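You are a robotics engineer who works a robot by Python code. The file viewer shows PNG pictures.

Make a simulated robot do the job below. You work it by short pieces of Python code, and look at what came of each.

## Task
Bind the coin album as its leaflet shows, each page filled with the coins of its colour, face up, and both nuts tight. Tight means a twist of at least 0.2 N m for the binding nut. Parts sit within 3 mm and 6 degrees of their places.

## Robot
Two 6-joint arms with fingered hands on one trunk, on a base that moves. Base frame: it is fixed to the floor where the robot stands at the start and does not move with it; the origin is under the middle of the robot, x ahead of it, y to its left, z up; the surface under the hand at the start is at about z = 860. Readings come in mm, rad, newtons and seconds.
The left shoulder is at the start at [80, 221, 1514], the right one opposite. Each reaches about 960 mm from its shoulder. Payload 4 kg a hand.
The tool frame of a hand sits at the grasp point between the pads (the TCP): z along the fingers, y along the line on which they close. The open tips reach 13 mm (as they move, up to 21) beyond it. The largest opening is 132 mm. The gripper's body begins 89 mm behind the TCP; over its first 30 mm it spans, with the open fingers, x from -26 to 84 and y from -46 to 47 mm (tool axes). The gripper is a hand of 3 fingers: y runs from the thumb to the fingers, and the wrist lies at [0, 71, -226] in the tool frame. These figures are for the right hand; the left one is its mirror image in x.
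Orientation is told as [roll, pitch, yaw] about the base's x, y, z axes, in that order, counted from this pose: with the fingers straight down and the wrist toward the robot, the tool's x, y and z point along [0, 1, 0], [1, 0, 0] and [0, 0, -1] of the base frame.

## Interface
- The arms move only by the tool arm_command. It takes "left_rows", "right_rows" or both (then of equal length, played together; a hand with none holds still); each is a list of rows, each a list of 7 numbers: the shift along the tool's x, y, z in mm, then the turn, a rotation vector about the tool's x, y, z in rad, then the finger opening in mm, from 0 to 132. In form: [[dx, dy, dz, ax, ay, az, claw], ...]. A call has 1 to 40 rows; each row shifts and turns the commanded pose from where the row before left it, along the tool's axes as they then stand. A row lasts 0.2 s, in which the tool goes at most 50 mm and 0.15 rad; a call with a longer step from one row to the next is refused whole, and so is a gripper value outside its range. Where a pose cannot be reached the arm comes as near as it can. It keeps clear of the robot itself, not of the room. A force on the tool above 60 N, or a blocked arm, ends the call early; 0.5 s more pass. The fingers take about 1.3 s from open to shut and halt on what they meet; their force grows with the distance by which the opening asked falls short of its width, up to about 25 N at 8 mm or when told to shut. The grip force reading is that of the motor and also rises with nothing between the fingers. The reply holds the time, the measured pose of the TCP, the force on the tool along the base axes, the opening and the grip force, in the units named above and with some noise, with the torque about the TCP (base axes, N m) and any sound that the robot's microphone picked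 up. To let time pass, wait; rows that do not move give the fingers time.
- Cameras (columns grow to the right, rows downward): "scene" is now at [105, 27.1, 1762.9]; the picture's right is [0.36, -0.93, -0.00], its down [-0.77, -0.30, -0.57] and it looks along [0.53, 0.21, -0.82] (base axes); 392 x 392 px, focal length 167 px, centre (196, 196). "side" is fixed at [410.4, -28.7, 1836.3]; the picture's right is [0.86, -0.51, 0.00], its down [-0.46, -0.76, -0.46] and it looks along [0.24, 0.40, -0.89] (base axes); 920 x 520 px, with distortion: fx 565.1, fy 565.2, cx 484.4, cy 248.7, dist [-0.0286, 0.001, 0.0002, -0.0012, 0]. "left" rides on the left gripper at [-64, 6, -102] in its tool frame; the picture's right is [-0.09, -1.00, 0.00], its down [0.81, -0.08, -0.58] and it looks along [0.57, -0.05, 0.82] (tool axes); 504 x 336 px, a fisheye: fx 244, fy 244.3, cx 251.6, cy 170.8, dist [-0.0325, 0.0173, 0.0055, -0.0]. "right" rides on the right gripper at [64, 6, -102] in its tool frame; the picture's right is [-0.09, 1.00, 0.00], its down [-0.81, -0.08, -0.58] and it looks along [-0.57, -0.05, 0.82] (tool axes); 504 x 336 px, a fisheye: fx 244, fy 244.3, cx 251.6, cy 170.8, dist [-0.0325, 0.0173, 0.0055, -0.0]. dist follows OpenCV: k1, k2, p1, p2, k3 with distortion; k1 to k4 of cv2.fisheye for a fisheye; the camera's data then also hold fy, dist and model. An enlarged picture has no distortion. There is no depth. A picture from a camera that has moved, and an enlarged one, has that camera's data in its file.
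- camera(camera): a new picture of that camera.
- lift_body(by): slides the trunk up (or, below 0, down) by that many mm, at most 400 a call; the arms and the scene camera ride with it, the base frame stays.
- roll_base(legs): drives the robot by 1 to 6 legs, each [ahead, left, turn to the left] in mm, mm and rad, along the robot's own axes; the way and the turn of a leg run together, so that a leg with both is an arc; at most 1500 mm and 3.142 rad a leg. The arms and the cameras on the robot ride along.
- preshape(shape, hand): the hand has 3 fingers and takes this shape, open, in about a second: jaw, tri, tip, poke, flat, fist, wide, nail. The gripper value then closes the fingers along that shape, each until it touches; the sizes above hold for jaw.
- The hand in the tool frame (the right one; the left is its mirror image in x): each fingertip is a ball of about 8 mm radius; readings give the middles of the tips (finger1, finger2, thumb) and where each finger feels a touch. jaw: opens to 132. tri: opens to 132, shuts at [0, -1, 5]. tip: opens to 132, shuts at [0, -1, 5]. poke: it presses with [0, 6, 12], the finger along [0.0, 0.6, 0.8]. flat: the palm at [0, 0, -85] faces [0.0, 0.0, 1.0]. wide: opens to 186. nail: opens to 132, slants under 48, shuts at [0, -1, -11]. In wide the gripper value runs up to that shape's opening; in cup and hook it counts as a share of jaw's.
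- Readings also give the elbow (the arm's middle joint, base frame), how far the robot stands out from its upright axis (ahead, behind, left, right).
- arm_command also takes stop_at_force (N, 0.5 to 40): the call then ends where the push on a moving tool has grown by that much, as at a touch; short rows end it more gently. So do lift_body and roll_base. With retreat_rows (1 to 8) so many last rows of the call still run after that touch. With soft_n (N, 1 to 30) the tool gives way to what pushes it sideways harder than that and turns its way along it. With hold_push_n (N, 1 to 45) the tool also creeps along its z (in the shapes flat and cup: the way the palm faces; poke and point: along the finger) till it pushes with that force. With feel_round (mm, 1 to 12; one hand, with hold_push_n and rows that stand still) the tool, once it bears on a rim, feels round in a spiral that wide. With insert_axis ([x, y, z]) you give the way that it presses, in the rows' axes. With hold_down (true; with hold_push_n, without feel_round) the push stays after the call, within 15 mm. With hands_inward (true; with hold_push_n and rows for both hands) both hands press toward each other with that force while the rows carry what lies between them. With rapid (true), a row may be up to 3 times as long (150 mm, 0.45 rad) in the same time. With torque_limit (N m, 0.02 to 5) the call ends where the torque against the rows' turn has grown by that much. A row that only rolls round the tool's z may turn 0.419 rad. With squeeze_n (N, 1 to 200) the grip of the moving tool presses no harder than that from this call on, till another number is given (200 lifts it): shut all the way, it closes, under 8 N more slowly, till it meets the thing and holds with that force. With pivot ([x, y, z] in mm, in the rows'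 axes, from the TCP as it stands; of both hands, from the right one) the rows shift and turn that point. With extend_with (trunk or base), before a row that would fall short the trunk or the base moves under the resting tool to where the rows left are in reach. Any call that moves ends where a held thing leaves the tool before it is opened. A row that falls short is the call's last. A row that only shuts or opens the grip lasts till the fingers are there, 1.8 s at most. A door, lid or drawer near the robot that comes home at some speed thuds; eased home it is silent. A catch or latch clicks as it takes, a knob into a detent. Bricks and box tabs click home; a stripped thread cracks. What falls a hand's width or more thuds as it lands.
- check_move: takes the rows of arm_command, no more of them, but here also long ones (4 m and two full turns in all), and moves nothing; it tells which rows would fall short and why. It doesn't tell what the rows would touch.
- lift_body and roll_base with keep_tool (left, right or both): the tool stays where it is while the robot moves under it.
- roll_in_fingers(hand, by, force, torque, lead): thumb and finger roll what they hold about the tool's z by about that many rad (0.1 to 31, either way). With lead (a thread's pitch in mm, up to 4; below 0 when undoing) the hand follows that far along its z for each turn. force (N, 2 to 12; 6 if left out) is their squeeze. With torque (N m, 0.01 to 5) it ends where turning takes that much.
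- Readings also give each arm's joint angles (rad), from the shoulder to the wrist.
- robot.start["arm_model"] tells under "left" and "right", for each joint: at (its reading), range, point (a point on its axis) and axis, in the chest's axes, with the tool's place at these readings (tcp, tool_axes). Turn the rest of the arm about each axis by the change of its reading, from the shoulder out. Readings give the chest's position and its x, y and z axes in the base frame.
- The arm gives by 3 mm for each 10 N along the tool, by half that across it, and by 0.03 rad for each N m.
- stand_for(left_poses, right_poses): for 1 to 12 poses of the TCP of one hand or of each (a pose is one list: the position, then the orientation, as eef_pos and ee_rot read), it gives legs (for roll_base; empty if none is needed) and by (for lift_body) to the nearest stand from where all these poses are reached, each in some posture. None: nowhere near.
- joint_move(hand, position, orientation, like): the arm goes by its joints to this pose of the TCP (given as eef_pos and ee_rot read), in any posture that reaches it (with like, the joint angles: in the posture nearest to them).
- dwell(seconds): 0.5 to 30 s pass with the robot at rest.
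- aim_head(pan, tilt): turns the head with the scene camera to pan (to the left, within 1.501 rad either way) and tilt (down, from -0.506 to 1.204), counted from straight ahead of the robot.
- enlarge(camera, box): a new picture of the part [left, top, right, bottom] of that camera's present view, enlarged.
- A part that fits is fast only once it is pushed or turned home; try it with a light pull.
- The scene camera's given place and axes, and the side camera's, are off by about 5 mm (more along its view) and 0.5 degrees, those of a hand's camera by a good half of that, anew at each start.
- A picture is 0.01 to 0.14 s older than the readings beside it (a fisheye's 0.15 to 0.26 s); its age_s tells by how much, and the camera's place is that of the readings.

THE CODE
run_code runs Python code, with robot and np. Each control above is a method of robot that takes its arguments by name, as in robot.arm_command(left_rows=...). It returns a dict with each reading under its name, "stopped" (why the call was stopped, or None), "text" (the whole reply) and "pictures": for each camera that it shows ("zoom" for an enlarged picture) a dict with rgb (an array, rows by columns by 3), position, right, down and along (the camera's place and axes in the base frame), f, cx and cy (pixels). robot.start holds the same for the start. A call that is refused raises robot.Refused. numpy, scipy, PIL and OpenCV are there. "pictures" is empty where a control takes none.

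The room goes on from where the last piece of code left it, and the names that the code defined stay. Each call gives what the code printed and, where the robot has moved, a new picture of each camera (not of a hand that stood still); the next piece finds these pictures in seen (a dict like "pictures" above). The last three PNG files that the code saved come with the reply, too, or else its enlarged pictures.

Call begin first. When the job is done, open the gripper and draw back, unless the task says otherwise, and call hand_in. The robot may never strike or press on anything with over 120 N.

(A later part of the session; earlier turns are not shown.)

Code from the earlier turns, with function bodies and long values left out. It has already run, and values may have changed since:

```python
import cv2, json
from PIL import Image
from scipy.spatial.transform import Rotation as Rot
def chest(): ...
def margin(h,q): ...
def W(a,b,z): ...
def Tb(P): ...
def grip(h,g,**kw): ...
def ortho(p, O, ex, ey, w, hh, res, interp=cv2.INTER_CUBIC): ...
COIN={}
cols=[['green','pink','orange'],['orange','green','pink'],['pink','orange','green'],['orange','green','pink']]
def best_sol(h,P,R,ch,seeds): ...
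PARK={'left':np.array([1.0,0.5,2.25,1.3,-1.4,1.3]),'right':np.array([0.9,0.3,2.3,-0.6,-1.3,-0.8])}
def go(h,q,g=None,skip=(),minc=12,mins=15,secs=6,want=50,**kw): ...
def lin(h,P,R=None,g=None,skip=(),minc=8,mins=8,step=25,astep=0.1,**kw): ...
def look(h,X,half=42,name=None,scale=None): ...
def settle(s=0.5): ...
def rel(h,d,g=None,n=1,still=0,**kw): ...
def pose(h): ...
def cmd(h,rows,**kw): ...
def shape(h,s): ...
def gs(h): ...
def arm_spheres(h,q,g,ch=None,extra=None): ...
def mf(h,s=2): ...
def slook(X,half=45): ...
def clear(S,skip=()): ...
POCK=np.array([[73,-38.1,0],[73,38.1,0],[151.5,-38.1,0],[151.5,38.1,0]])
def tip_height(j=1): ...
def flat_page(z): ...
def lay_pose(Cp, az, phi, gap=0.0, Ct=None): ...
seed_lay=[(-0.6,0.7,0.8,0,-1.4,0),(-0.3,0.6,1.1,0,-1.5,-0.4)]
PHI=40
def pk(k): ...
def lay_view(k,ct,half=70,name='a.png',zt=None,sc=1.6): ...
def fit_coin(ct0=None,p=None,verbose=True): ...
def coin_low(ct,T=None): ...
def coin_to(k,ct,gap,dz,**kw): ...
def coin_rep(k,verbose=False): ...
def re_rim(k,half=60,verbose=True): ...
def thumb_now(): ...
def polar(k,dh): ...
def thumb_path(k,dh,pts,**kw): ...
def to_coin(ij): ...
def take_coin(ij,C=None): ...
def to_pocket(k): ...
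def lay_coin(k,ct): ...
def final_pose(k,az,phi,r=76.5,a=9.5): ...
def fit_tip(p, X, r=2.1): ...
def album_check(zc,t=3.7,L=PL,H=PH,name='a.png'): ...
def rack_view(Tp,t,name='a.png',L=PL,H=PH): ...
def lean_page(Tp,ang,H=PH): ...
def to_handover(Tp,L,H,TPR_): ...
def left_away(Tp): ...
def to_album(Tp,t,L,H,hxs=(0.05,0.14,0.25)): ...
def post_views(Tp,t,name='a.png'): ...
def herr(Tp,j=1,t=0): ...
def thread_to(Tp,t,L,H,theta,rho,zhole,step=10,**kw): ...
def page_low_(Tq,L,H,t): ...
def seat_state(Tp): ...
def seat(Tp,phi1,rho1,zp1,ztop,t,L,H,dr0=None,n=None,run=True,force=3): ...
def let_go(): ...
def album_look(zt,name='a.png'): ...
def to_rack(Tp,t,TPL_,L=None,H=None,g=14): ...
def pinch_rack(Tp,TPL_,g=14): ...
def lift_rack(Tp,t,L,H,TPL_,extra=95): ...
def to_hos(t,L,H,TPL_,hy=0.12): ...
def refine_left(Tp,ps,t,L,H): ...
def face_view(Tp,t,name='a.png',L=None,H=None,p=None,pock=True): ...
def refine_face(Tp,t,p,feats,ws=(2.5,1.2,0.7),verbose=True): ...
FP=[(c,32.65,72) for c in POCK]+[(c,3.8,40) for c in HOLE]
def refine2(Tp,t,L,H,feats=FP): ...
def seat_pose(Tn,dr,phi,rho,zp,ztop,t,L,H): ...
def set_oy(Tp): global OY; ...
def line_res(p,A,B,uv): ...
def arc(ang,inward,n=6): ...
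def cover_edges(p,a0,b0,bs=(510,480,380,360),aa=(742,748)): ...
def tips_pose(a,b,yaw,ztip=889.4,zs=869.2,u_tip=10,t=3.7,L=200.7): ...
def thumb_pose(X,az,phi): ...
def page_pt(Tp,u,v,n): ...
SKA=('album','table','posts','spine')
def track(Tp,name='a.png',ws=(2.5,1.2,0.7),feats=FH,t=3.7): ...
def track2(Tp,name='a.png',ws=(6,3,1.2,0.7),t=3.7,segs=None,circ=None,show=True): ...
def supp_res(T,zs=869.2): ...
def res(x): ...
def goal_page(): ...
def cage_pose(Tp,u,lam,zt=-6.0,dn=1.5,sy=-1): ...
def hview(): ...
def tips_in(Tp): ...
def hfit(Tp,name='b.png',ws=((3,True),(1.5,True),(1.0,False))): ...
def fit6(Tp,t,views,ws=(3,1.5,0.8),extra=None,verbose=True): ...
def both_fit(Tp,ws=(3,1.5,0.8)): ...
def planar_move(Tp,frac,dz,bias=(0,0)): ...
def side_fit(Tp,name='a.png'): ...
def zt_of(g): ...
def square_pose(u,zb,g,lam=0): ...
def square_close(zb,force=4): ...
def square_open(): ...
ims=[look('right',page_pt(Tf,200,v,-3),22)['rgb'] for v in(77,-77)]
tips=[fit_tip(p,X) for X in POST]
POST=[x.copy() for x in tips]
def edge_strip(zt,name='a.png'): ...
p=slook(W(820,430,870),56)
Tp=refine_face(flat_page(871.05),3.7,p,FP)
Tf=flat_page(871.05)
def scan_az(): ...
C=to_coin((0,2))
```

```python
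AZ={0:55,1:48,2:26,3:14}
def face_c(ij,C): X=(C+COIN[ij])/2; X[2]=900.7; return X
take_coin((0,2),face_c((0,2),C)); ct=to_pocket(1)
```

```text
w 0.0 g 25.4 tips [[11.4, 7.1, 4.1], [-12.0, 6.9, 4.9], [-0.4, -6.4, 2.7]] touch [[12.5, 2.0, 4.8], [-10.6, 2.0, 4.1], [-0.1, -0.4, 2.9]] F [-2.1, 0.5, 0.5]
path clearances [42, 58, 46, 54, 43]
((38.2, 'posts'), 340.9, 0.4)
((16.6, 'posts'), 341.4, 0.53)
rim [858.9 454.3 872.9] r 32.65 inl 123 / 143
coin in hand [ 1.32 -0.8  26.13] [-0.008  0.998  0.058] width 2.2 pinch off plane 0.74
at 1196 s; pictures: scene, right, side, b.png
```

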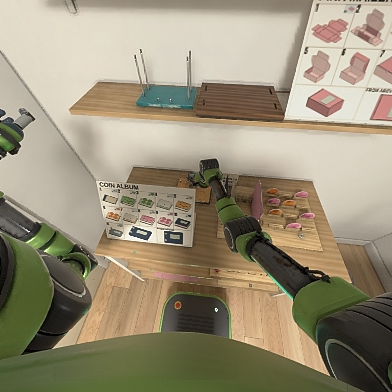

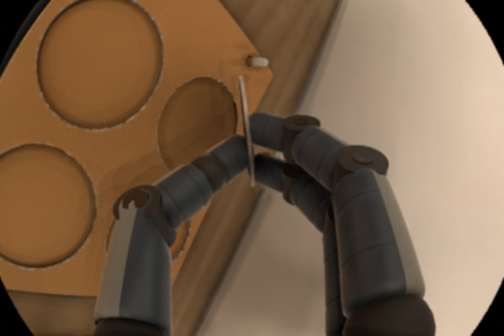

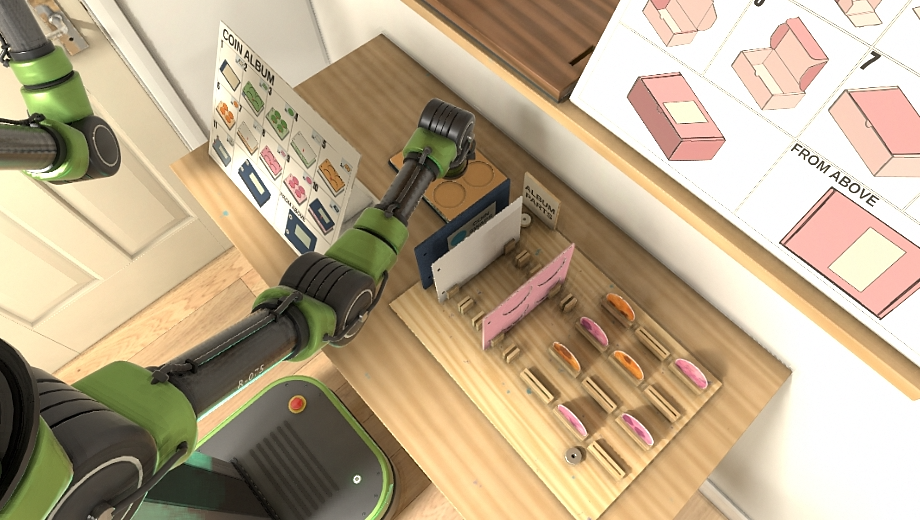

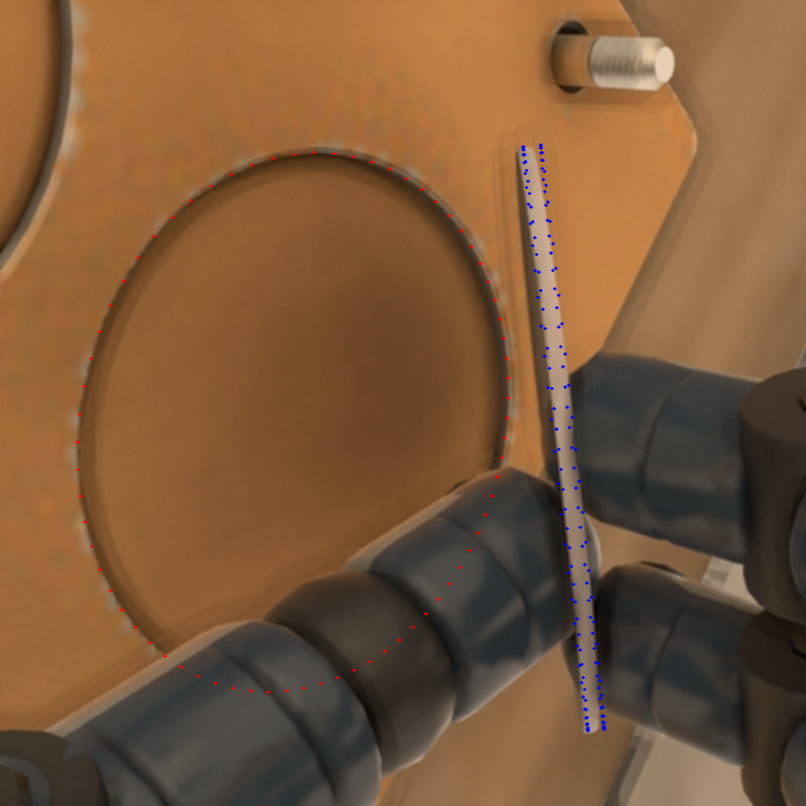

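```python
def fixn(ct): return (ct[0],np.array([0.005,np.sqrt(1-ct[1][2]**2),ct[1][2]]))
lay_coin(1,fixn(ct))
```

```text
rim [859.2 454.8 872.9] r 32.65 inl 95 / 137
gap 5.4 side 0.5 dz 1.3 tilt 42.4 ct [ 1.7 -1.1 25.2] [-0.027  0.998  0.052] F [-0.1, -1.9, 1.7]
thumb 57.6205119885394 29.764968004575298 -1.4232212716159154
at 1211 s; pictures: scene, right, side, a.png, b.png
```

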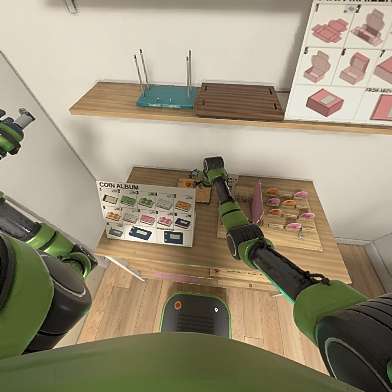

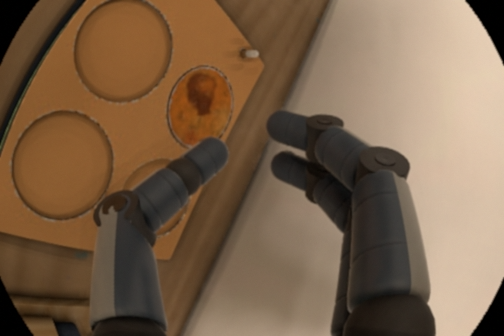

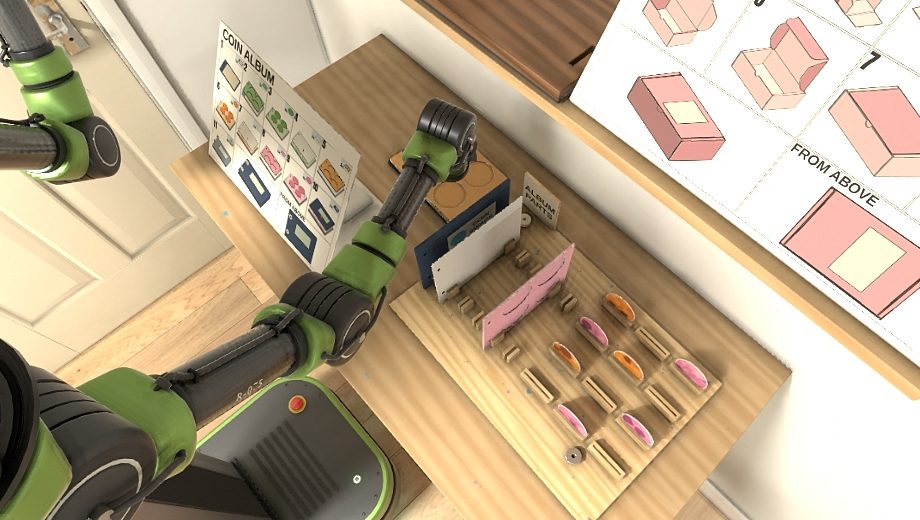

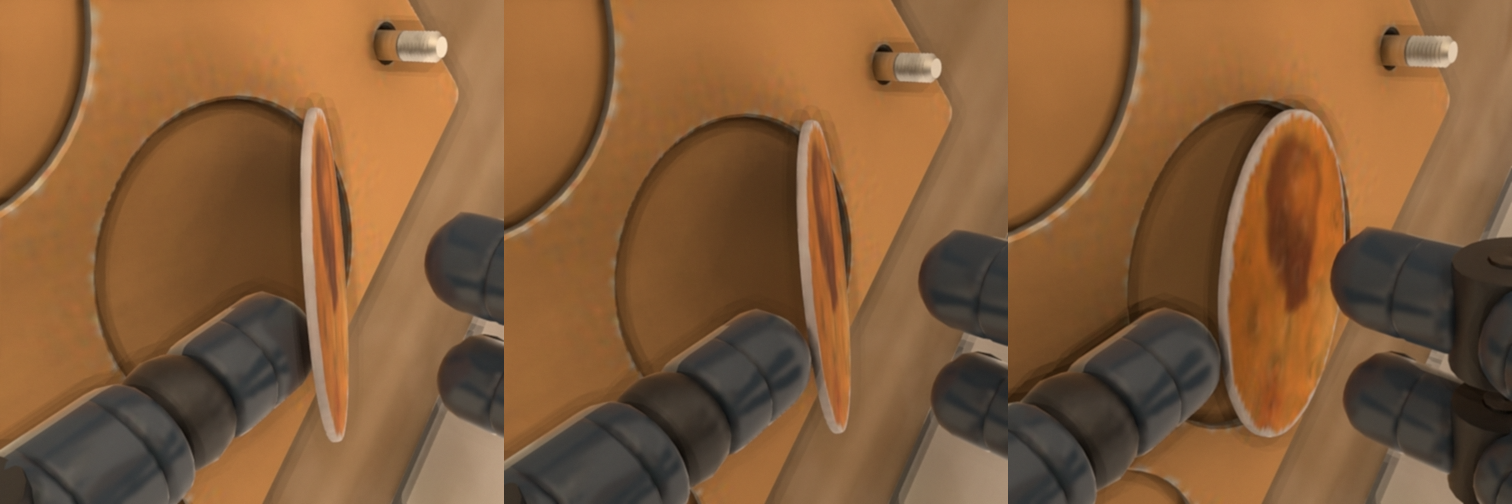

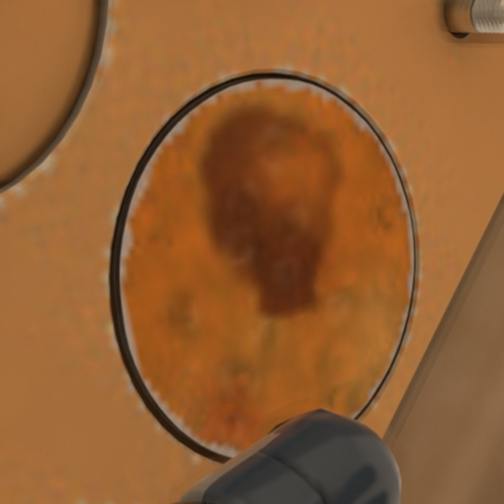

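```python
def fetch(ij,k):
    C=to_coin(ij); assert np.linalg.norm(C-COIN[ij])<4.5
    take_coin(ij,face_c(ij,C)); return to_pocket(k)
ct=fetch((1,0),3)
```

```text
path clearances [48, 49, 49, 53, 55, 72]
((46.9, 'rack'), 347.3, 0.1)
((55.1, 'rack'), 384.9, 0.1)
coin in hand [ 2.17 -3.23 54.76] [-0.027  0.998  0.056] width 2.2 pinch off plane 1.67
coin seen - model [ 2.6 -0.1 -1.7]
w 0.0 g 24.7 tips [[12.8, 5.9, 3.8], [-11.8, 5.3, 4.8], [-0.1, -6.7, 3.3]] touch [[12.0, 0.2, 3.8], [-11.2, 0.6, 5.3], [-0.2, -0.7, 1.7]] F [-1.4, -1.2, 0.0]
path clearances [39, 56, 53, 44, 39]
((35.7, 'coins'), 345.7, 0.11)
((37.6, 'leaflet'), 346.1, 0.41)
rim [856.3 376.3 872.9] r 32.65 inl 109 / 139
coin in hand [ 0.86 -1.25 23.65] [-0.021  0.998  0.057] width 2.2 pinch off plane 1.37
at 1240 s; pictures: scene, right, side, a.png, b.png
```

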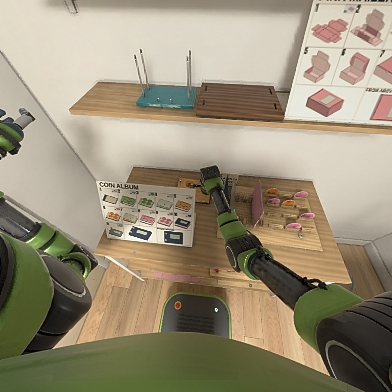

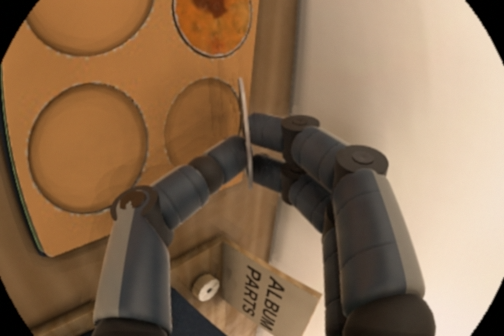

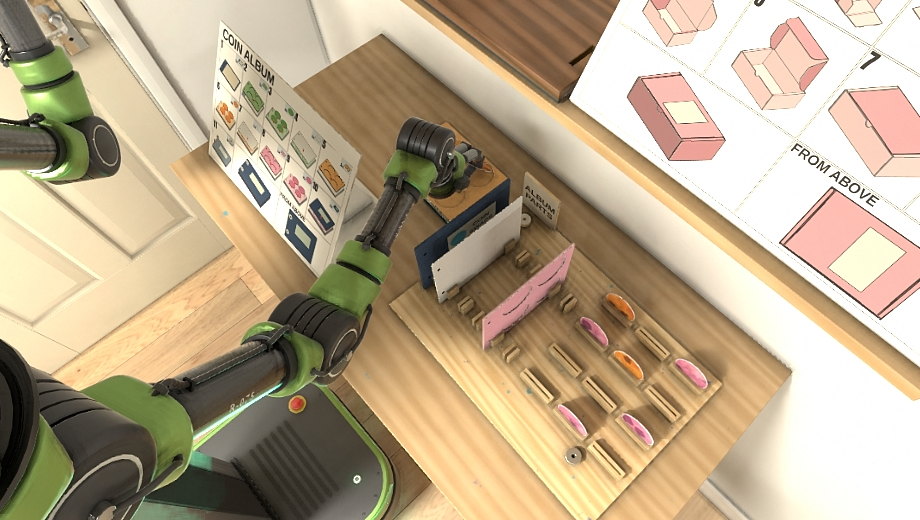

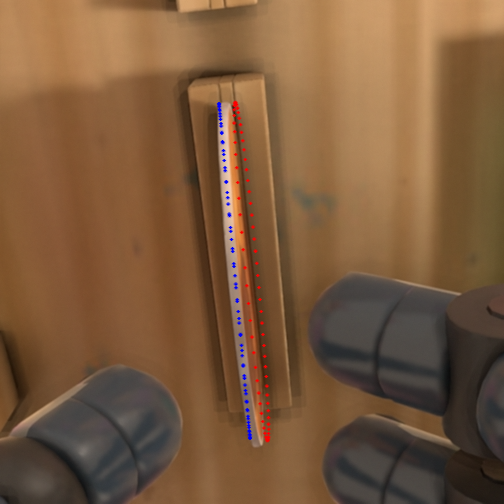

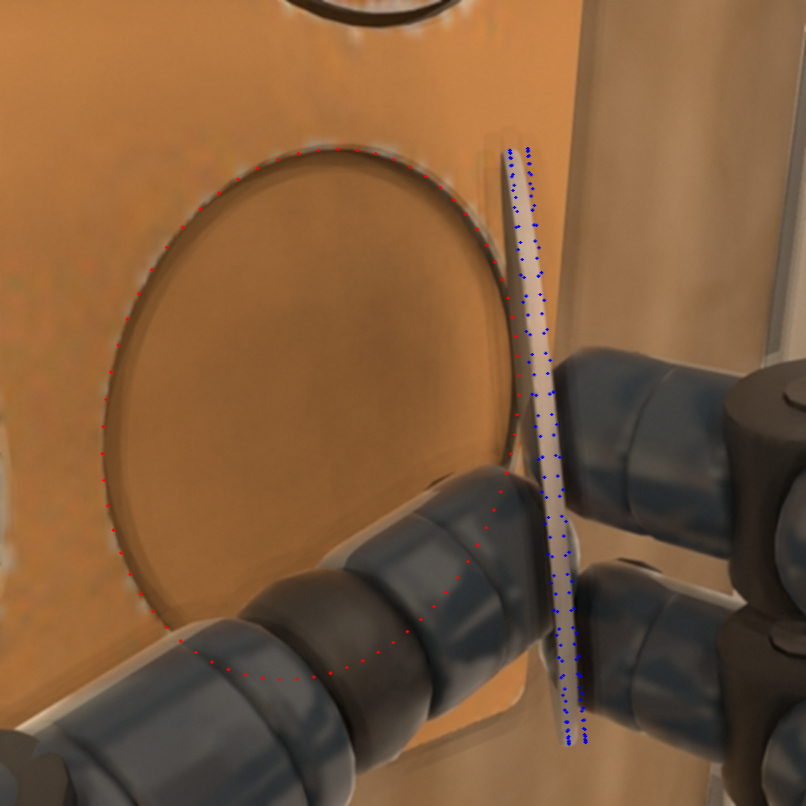

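```python
ct=(ct[0]+[0,-0.3,0],np.array([0,0.997,0.075])); lay_coin(3,fixn(ct))
```

```text
rim [855.4 376.4 872.9] r 32.65 inl 99 / 137
gap 3.8 side 0.7 dz 2.5 tilt 42.9 ct [ 1.3 -1.3 22.7] [-0.032  0.998  0.052] F [-0.7, 0.7, 1.6]
thumb 53.616185626459405 32.146780253876344 -0.8500260182251118
at 1255 s; pictures: scene, right, side, a.png, b.png
```

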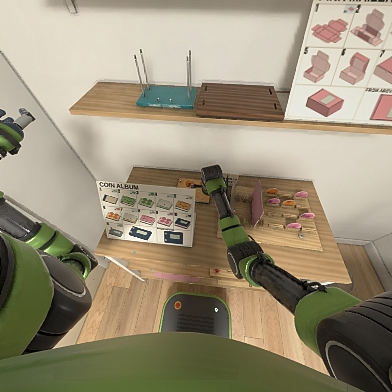

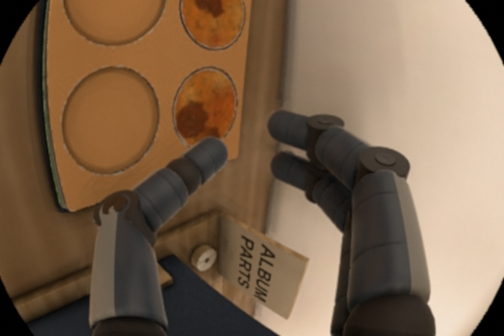

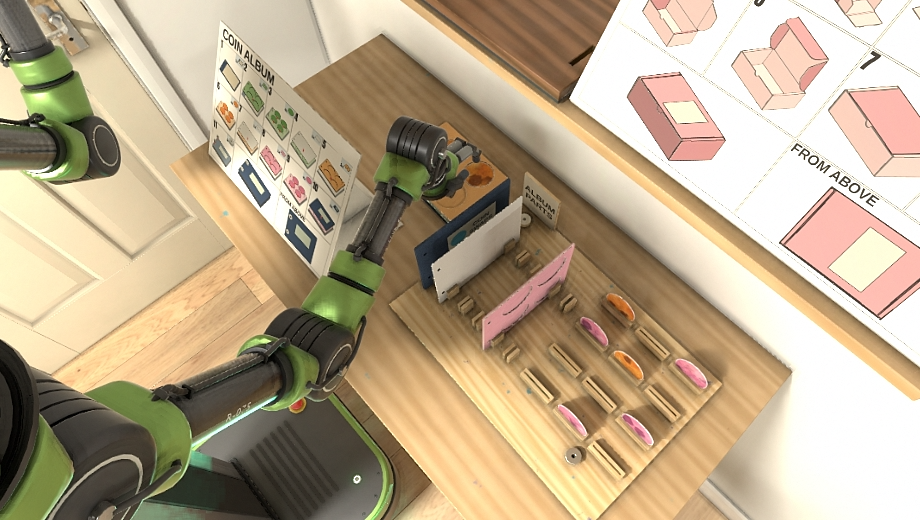

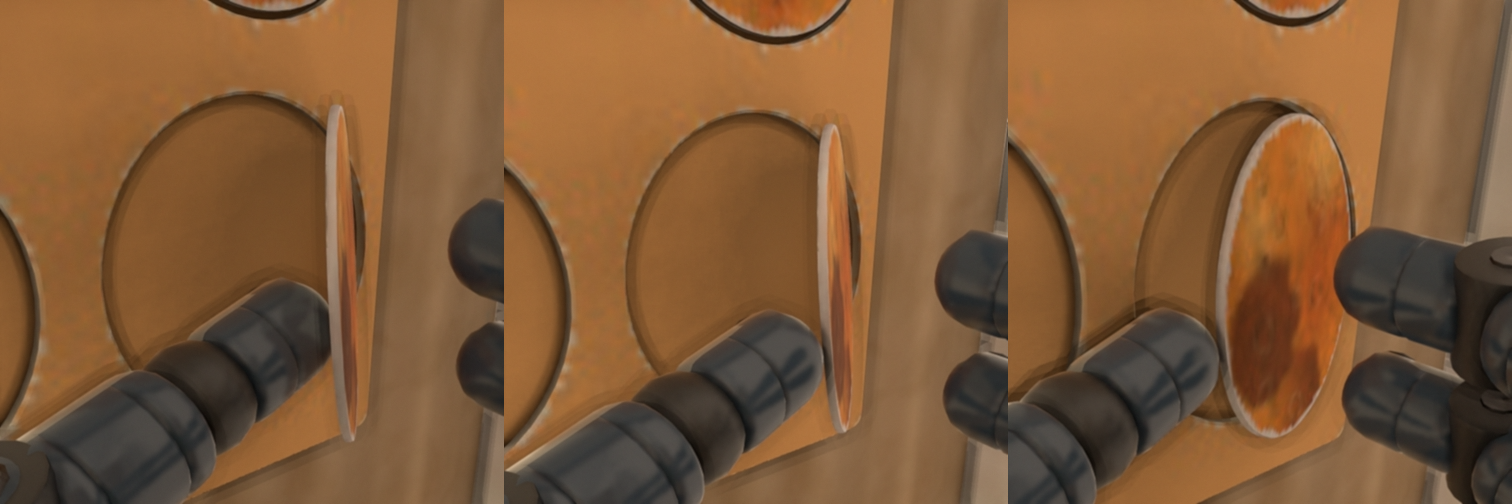

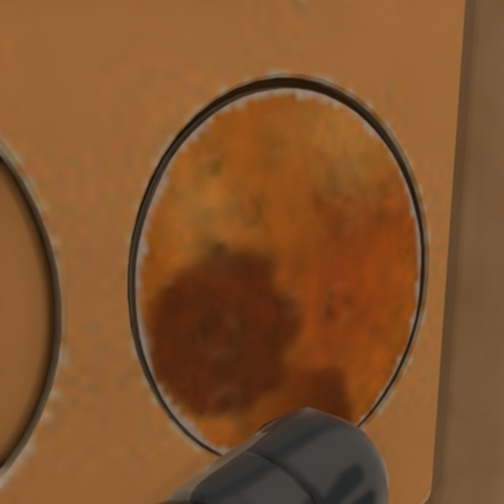

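```python
ct=fetch((2,1),0)
```

```text
path clearances [31, 51, 54, 58]
((25.4, 'leaflet'), 349.5, 0.21)
((71.9, 'board'), 395.9, 0.22)
coin in hand [ 1.37 -0.01 52.47] [-0.012  0.999  0.041] width 2.0 pinch off plane -0.76
coin seen - model [ 0.2 -0.1  2.1]
w 0.9 g 25.5 tips [[11.9, 7.2, 4.0], [-12.8, 7.0, 3.7], [-0.5, -5.7, 2.7]] touch [[11.2, 2.2, 3.7], [-11.6, 1.0, 3.2], [0.4, -0.3, 2.4]] F [-2.0, -0.6, 0.1]
path clearances [40, 50, 46, 52, 33]
((28.9, 'leaflet'), 346.6, 0.21)
((12.9, 'posts'), 347.0, 0.38)
rim [783.2 457.6 872.9] r 32.65 inl 122 / 146
coin in hand [-0.03 -1.63 24.68] [0.018 0.997 0.078] width 2.1 pinch off plane 1.23
at 1282 s; pictures: scene, right, side, a.png, b.png
```

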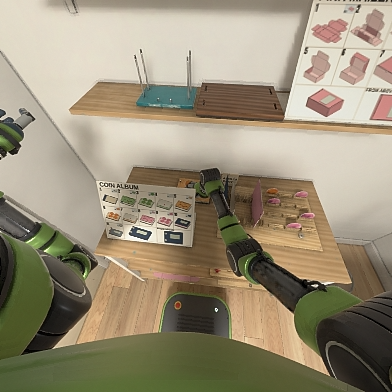

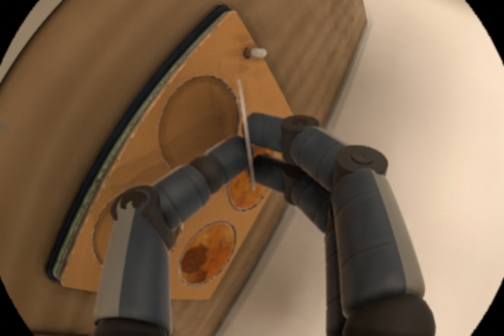

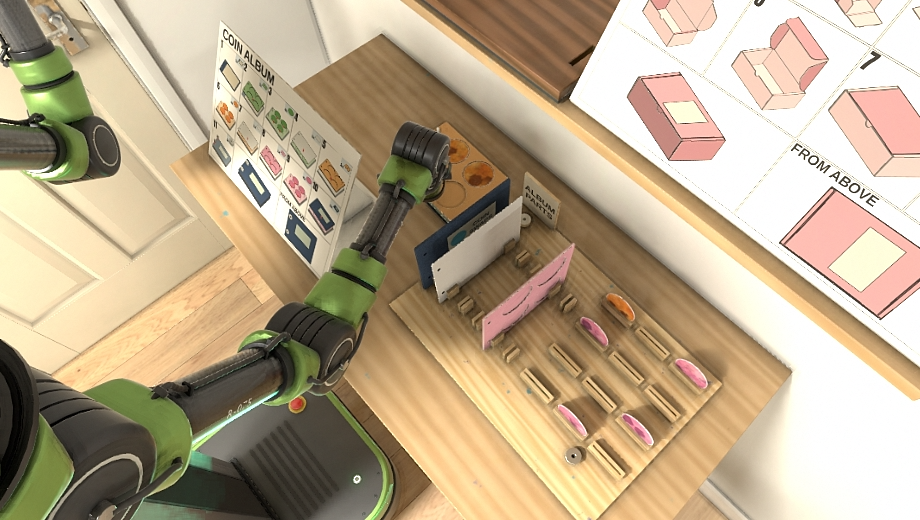

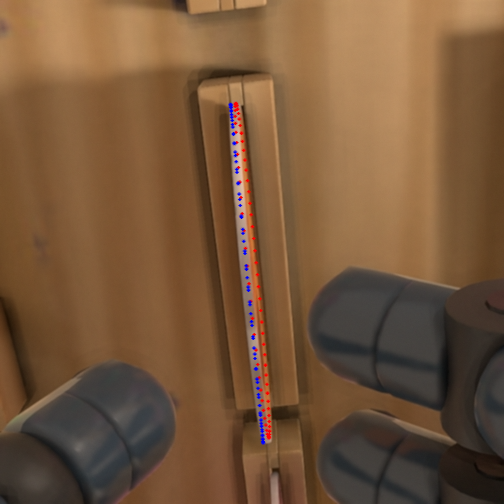

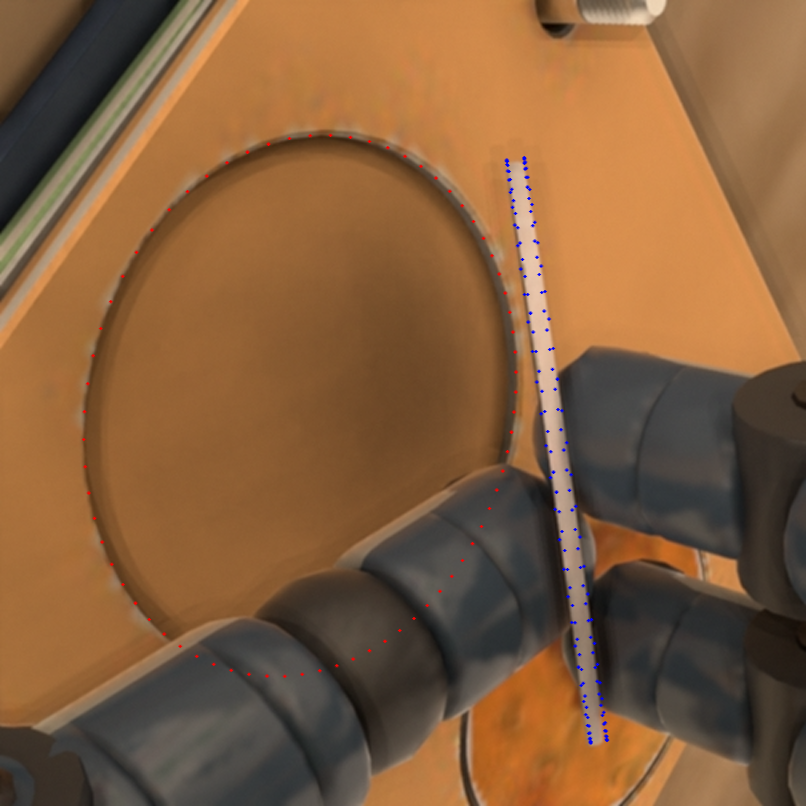

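```python
lay_coin(0,fixn(ct))
```

```text
rim [783.8 457.4 872.9] r 32.65 inl 87 / 126
gap 4.5 side -0.1 dz 1.5 tilt 44.3 ct [ 0.  -1.6 24.5] [0.011 0.997 0.075] F [1.3, -0.2, 1.0]
thumb 55.65221853480401 31.88928991005922 0.5439088217220593
at 1296 s; pictures: scene, right, side, a.png, b.png
```

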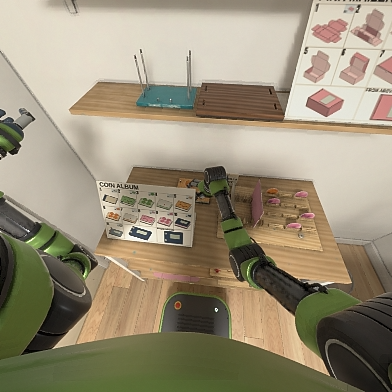

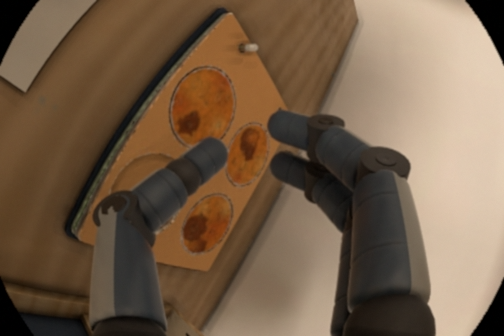

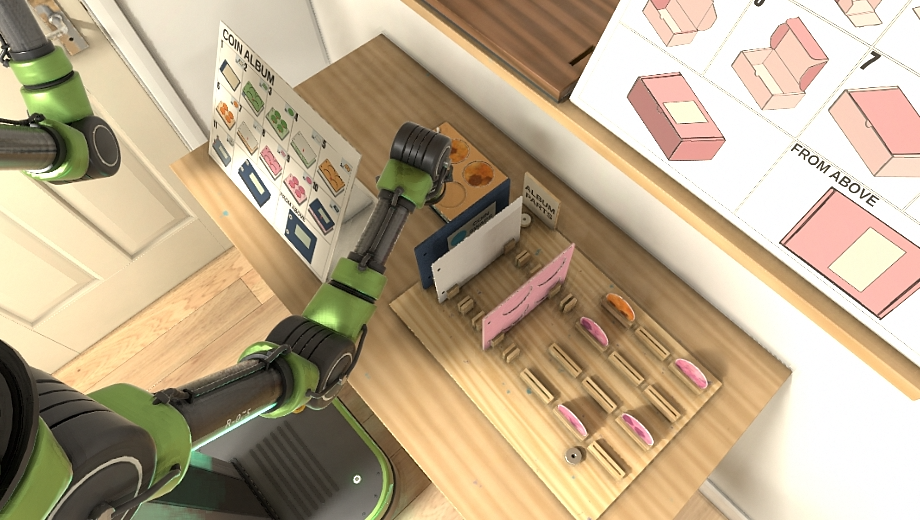

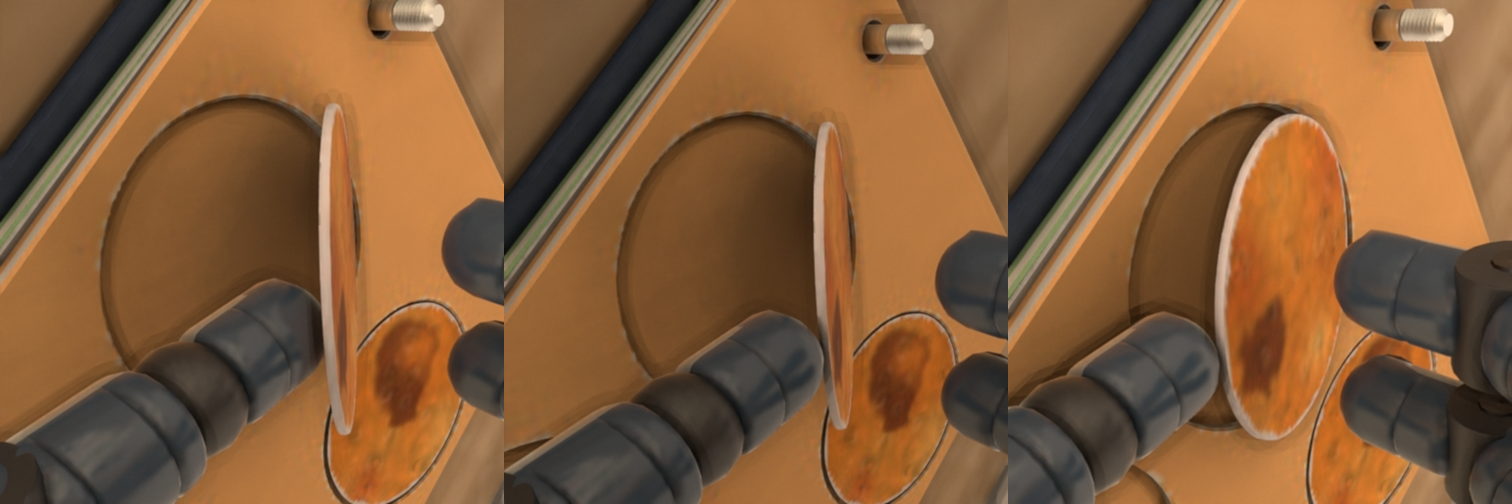

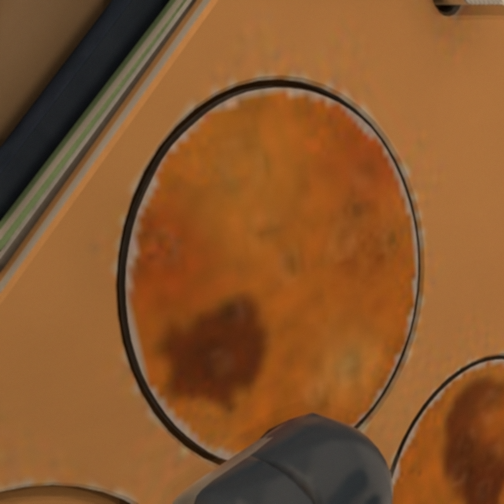

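```python
COIN[3,0]=W(828.0,-19.6,900.7); COIN[3,2]=W(821.3,-179.6,900.7)
C=to_coin((3,0))
```

```text
path clearances [34, 46, 46, 36]
((31.0, 'leaflet'), 352.8, 0.07)
((51.8, 'shelf'), 393.0, 0.07)
coin in hand [ 1.6  -1.96 59.29] [-0.013  0.999  0.052] width 1.7 pinch off plane 0.34
coin seen - model [ 0.2 -1.  -4.2]
at 1305 s; pictures: scene, right, side, a.png
```

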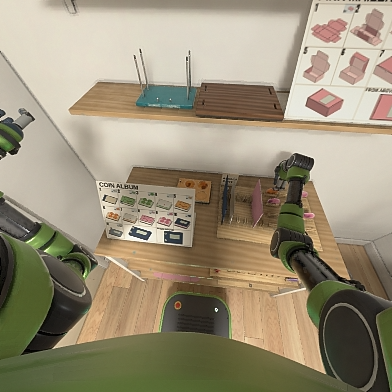

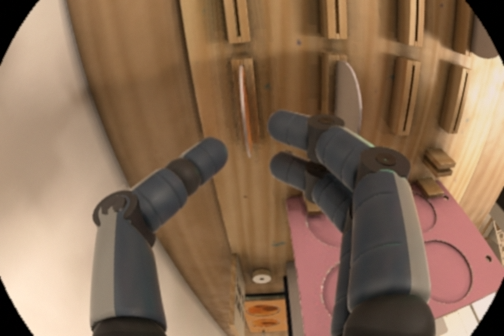

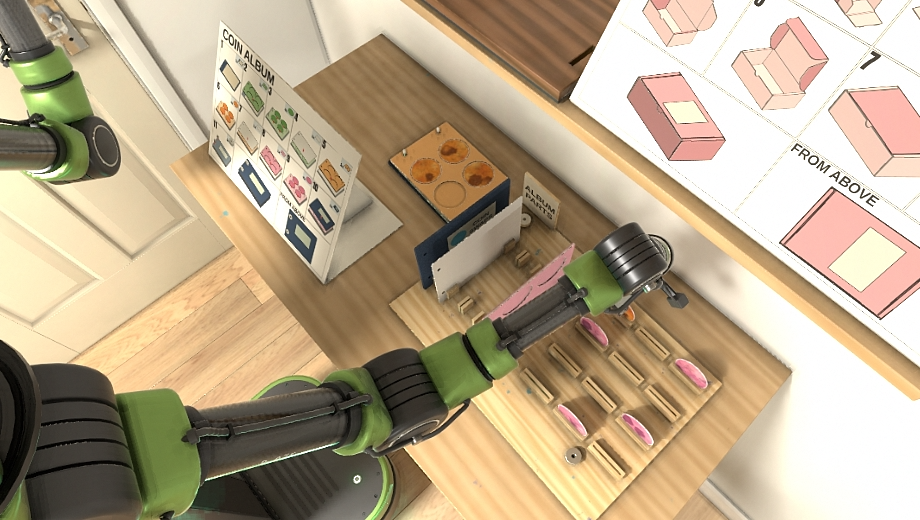

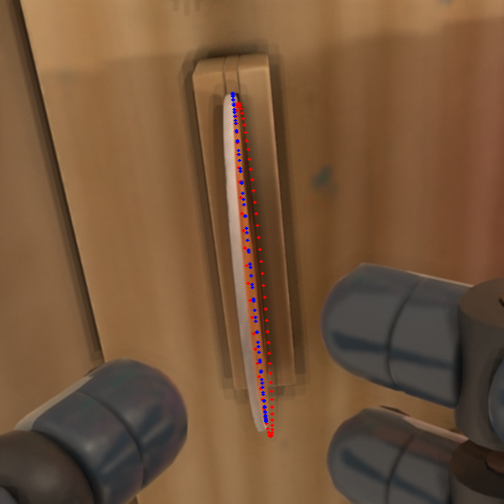

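```python
take_coin((3,0),W(829.3,-19.8,899.5)); ct=to_pocket(2)
```

```text
w 0.4 g 24.5 tips [[12.2, 5.9, 5.4], [-12.4, 5.4, 4.9], [0.0, -7.5, 1.5]] touch [[12.4, 1.0, 4.8], [-11.2, 0.6, 5.1], [-0.2, -0.7, 2.0]] F [-1.3, 0.3, 1.0]
path clearances [25, 50, 47, 54, 27]
((22.9, 'shelf'), 353.4, 0.07)
((19.2, 'leaflet'), 356.5, 0.29)
rim [780.1 380.4 872.9] r 32.65 inl 98 / 144
coin in hand [ 1.71 -2.13 24.39] [0.016 0.997 0.081] width 2.3 pinch off plane 1.66
at 1323 s; pictures: scene, right, side, b.png
```

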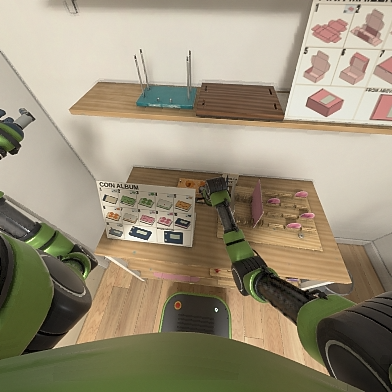

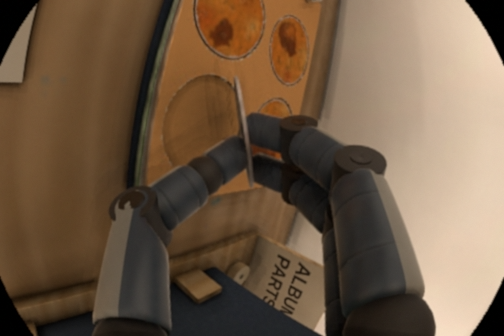

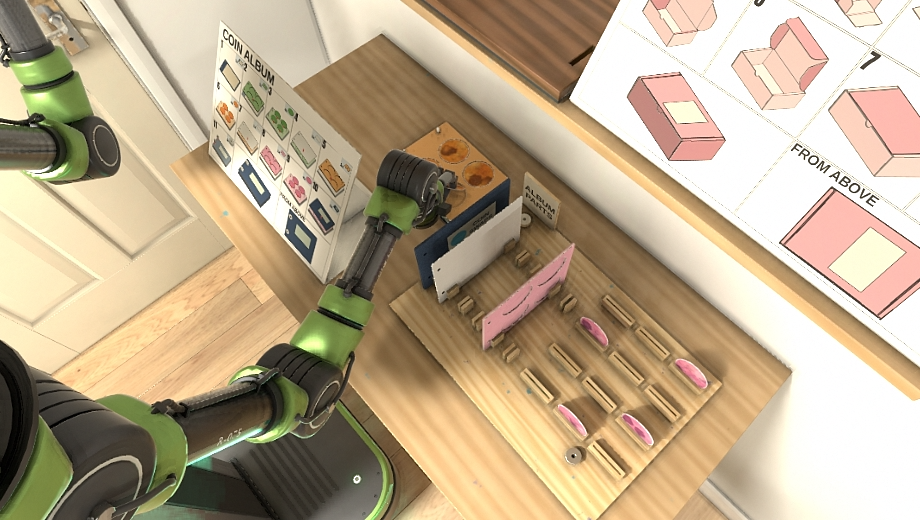

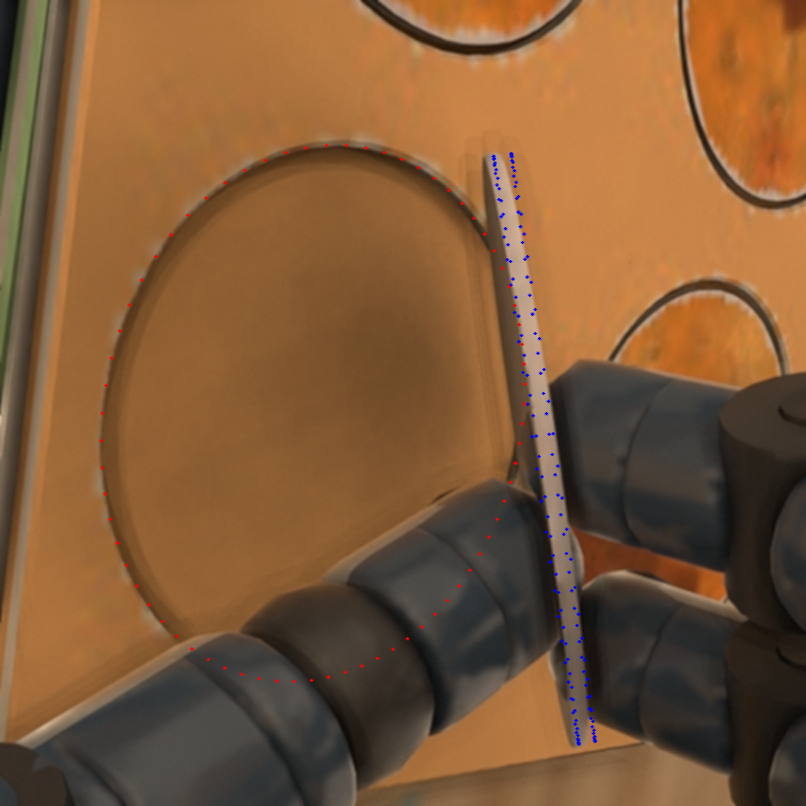

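```python
ct=(ct[0]+[0,-0.7,0],np.array([0,0.99,0.11])); lay_coin(2,fixn(ct))
```

```text
rim [780.3 380.4 872.9] r 32.65 inl 100 / 140
gap 3.9 side 0.6 dz 2.1 tilt 44.8 ct [ 2.5 -2.5 23.7] [0.008 0.997 0.081] F [-0.3, -0.1, 0.9]
thumb 54.3401444300085 34.689258422441185 -1.82838277151221
at 1337 s; pictures: scene, right, side, a.png, b.png
```

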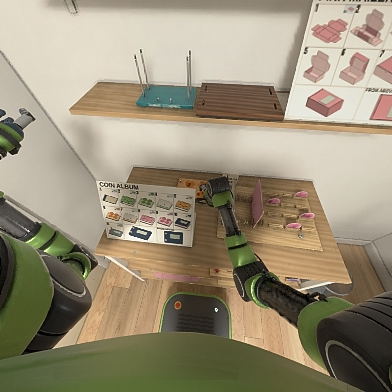

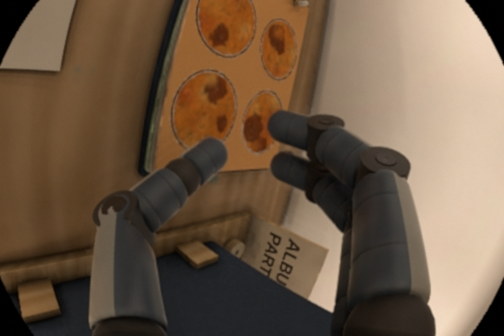

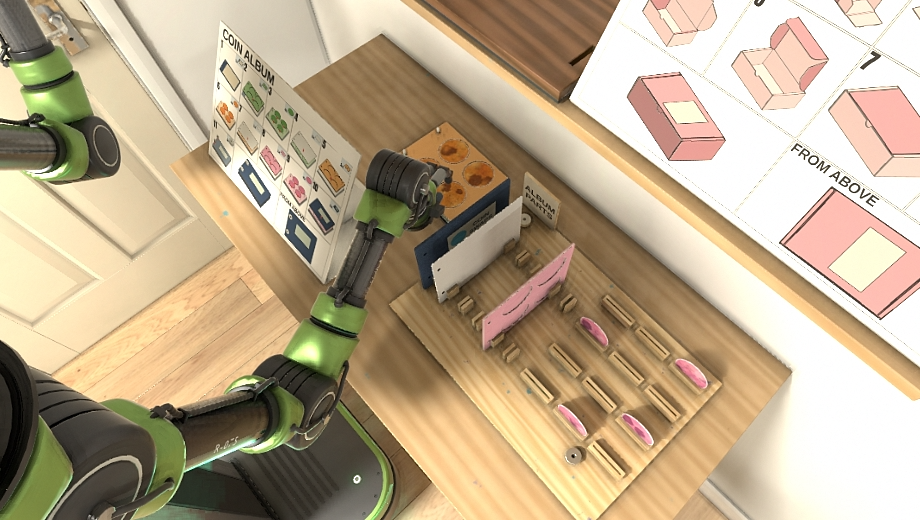

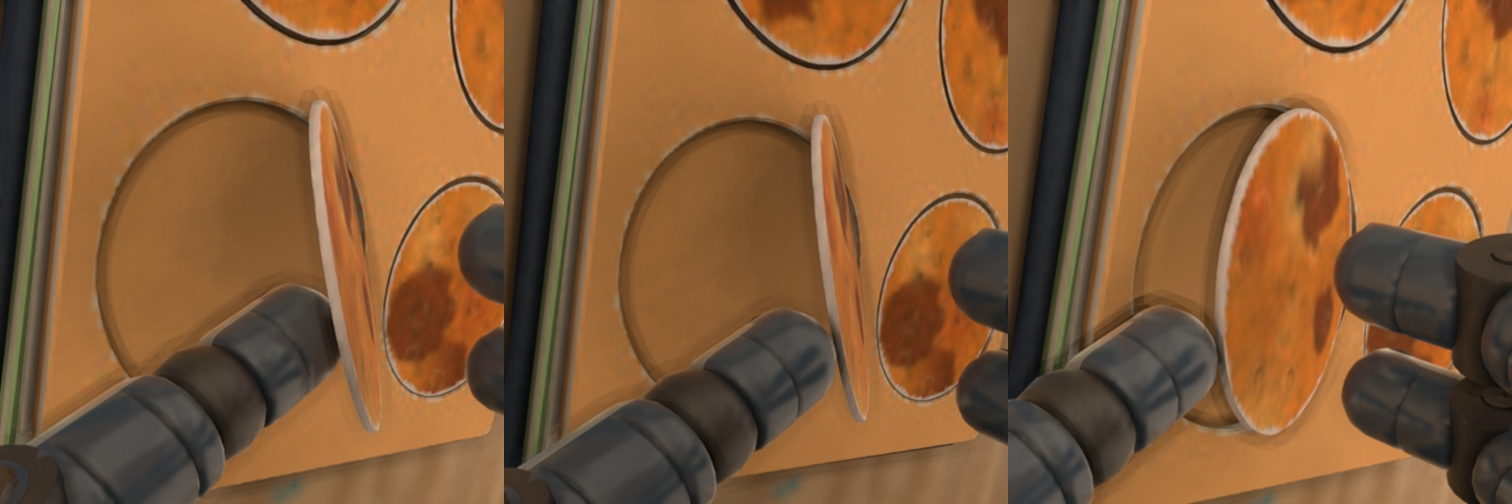

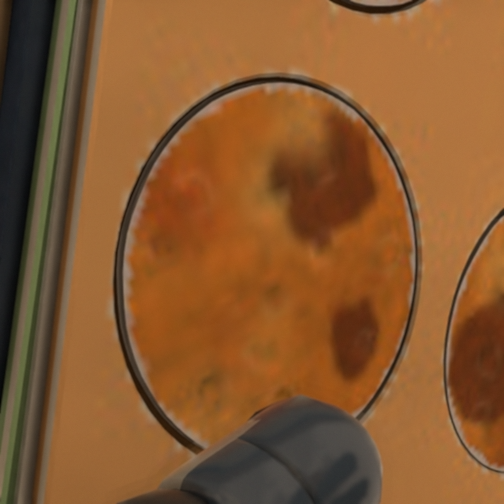

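```python
print(go('right',PARK['right'],30,secs=8))
def stack_check(zc,zs,feats=FP):
    global POST
    p=slook((POST[0]+POST[1])/2); tips=[fit_tip(p,X) for X in POST]; print('tips',Tb(np.array(tips)).round(1).tolist()); POST=[x.copy() for x in tips]
    Image.fromarray(np.vstack([edge_strip(z) for z in zs])).save('a.png')
    p=slook(W(820,430,870),56); Tf=flat_page(zc); Image.fromarray(p['rgb']).resize((1380,780),Image.BICUBIC).save('b.png')
    if feats:
        Tp=refine_face(Tf,3.7,p,feats,ws=(2,1,0.6)); print('top offset',((page_pt(Tp,100,0,0)-Tf[0])@Tf[1]-[100,0,0]).round(2),np.degrees(Rot.from_matrix(Tf[1].T@Tp[1]).as_rotvec()).round(2)); return Tp
Tp=stack_check(871.05,(872.9,868.8,864.2))
```

```text
path clearances [25, 41, 44, 48]
((23.0, 'rack'), 356.3, 0.25)
tips [[778.9, 520.4, 889.4], [869.4, 515.8, 889.4]]
face inliers 290 / 364 holes [[780.3, 520.3, 871.0], [870.2, 516.5, 871.0]]
top offset [-0.35  1.77  0.  ] [0.   0.   0.46]
at 1345 s; pictures: scene, right, side, a.png, b.png
```

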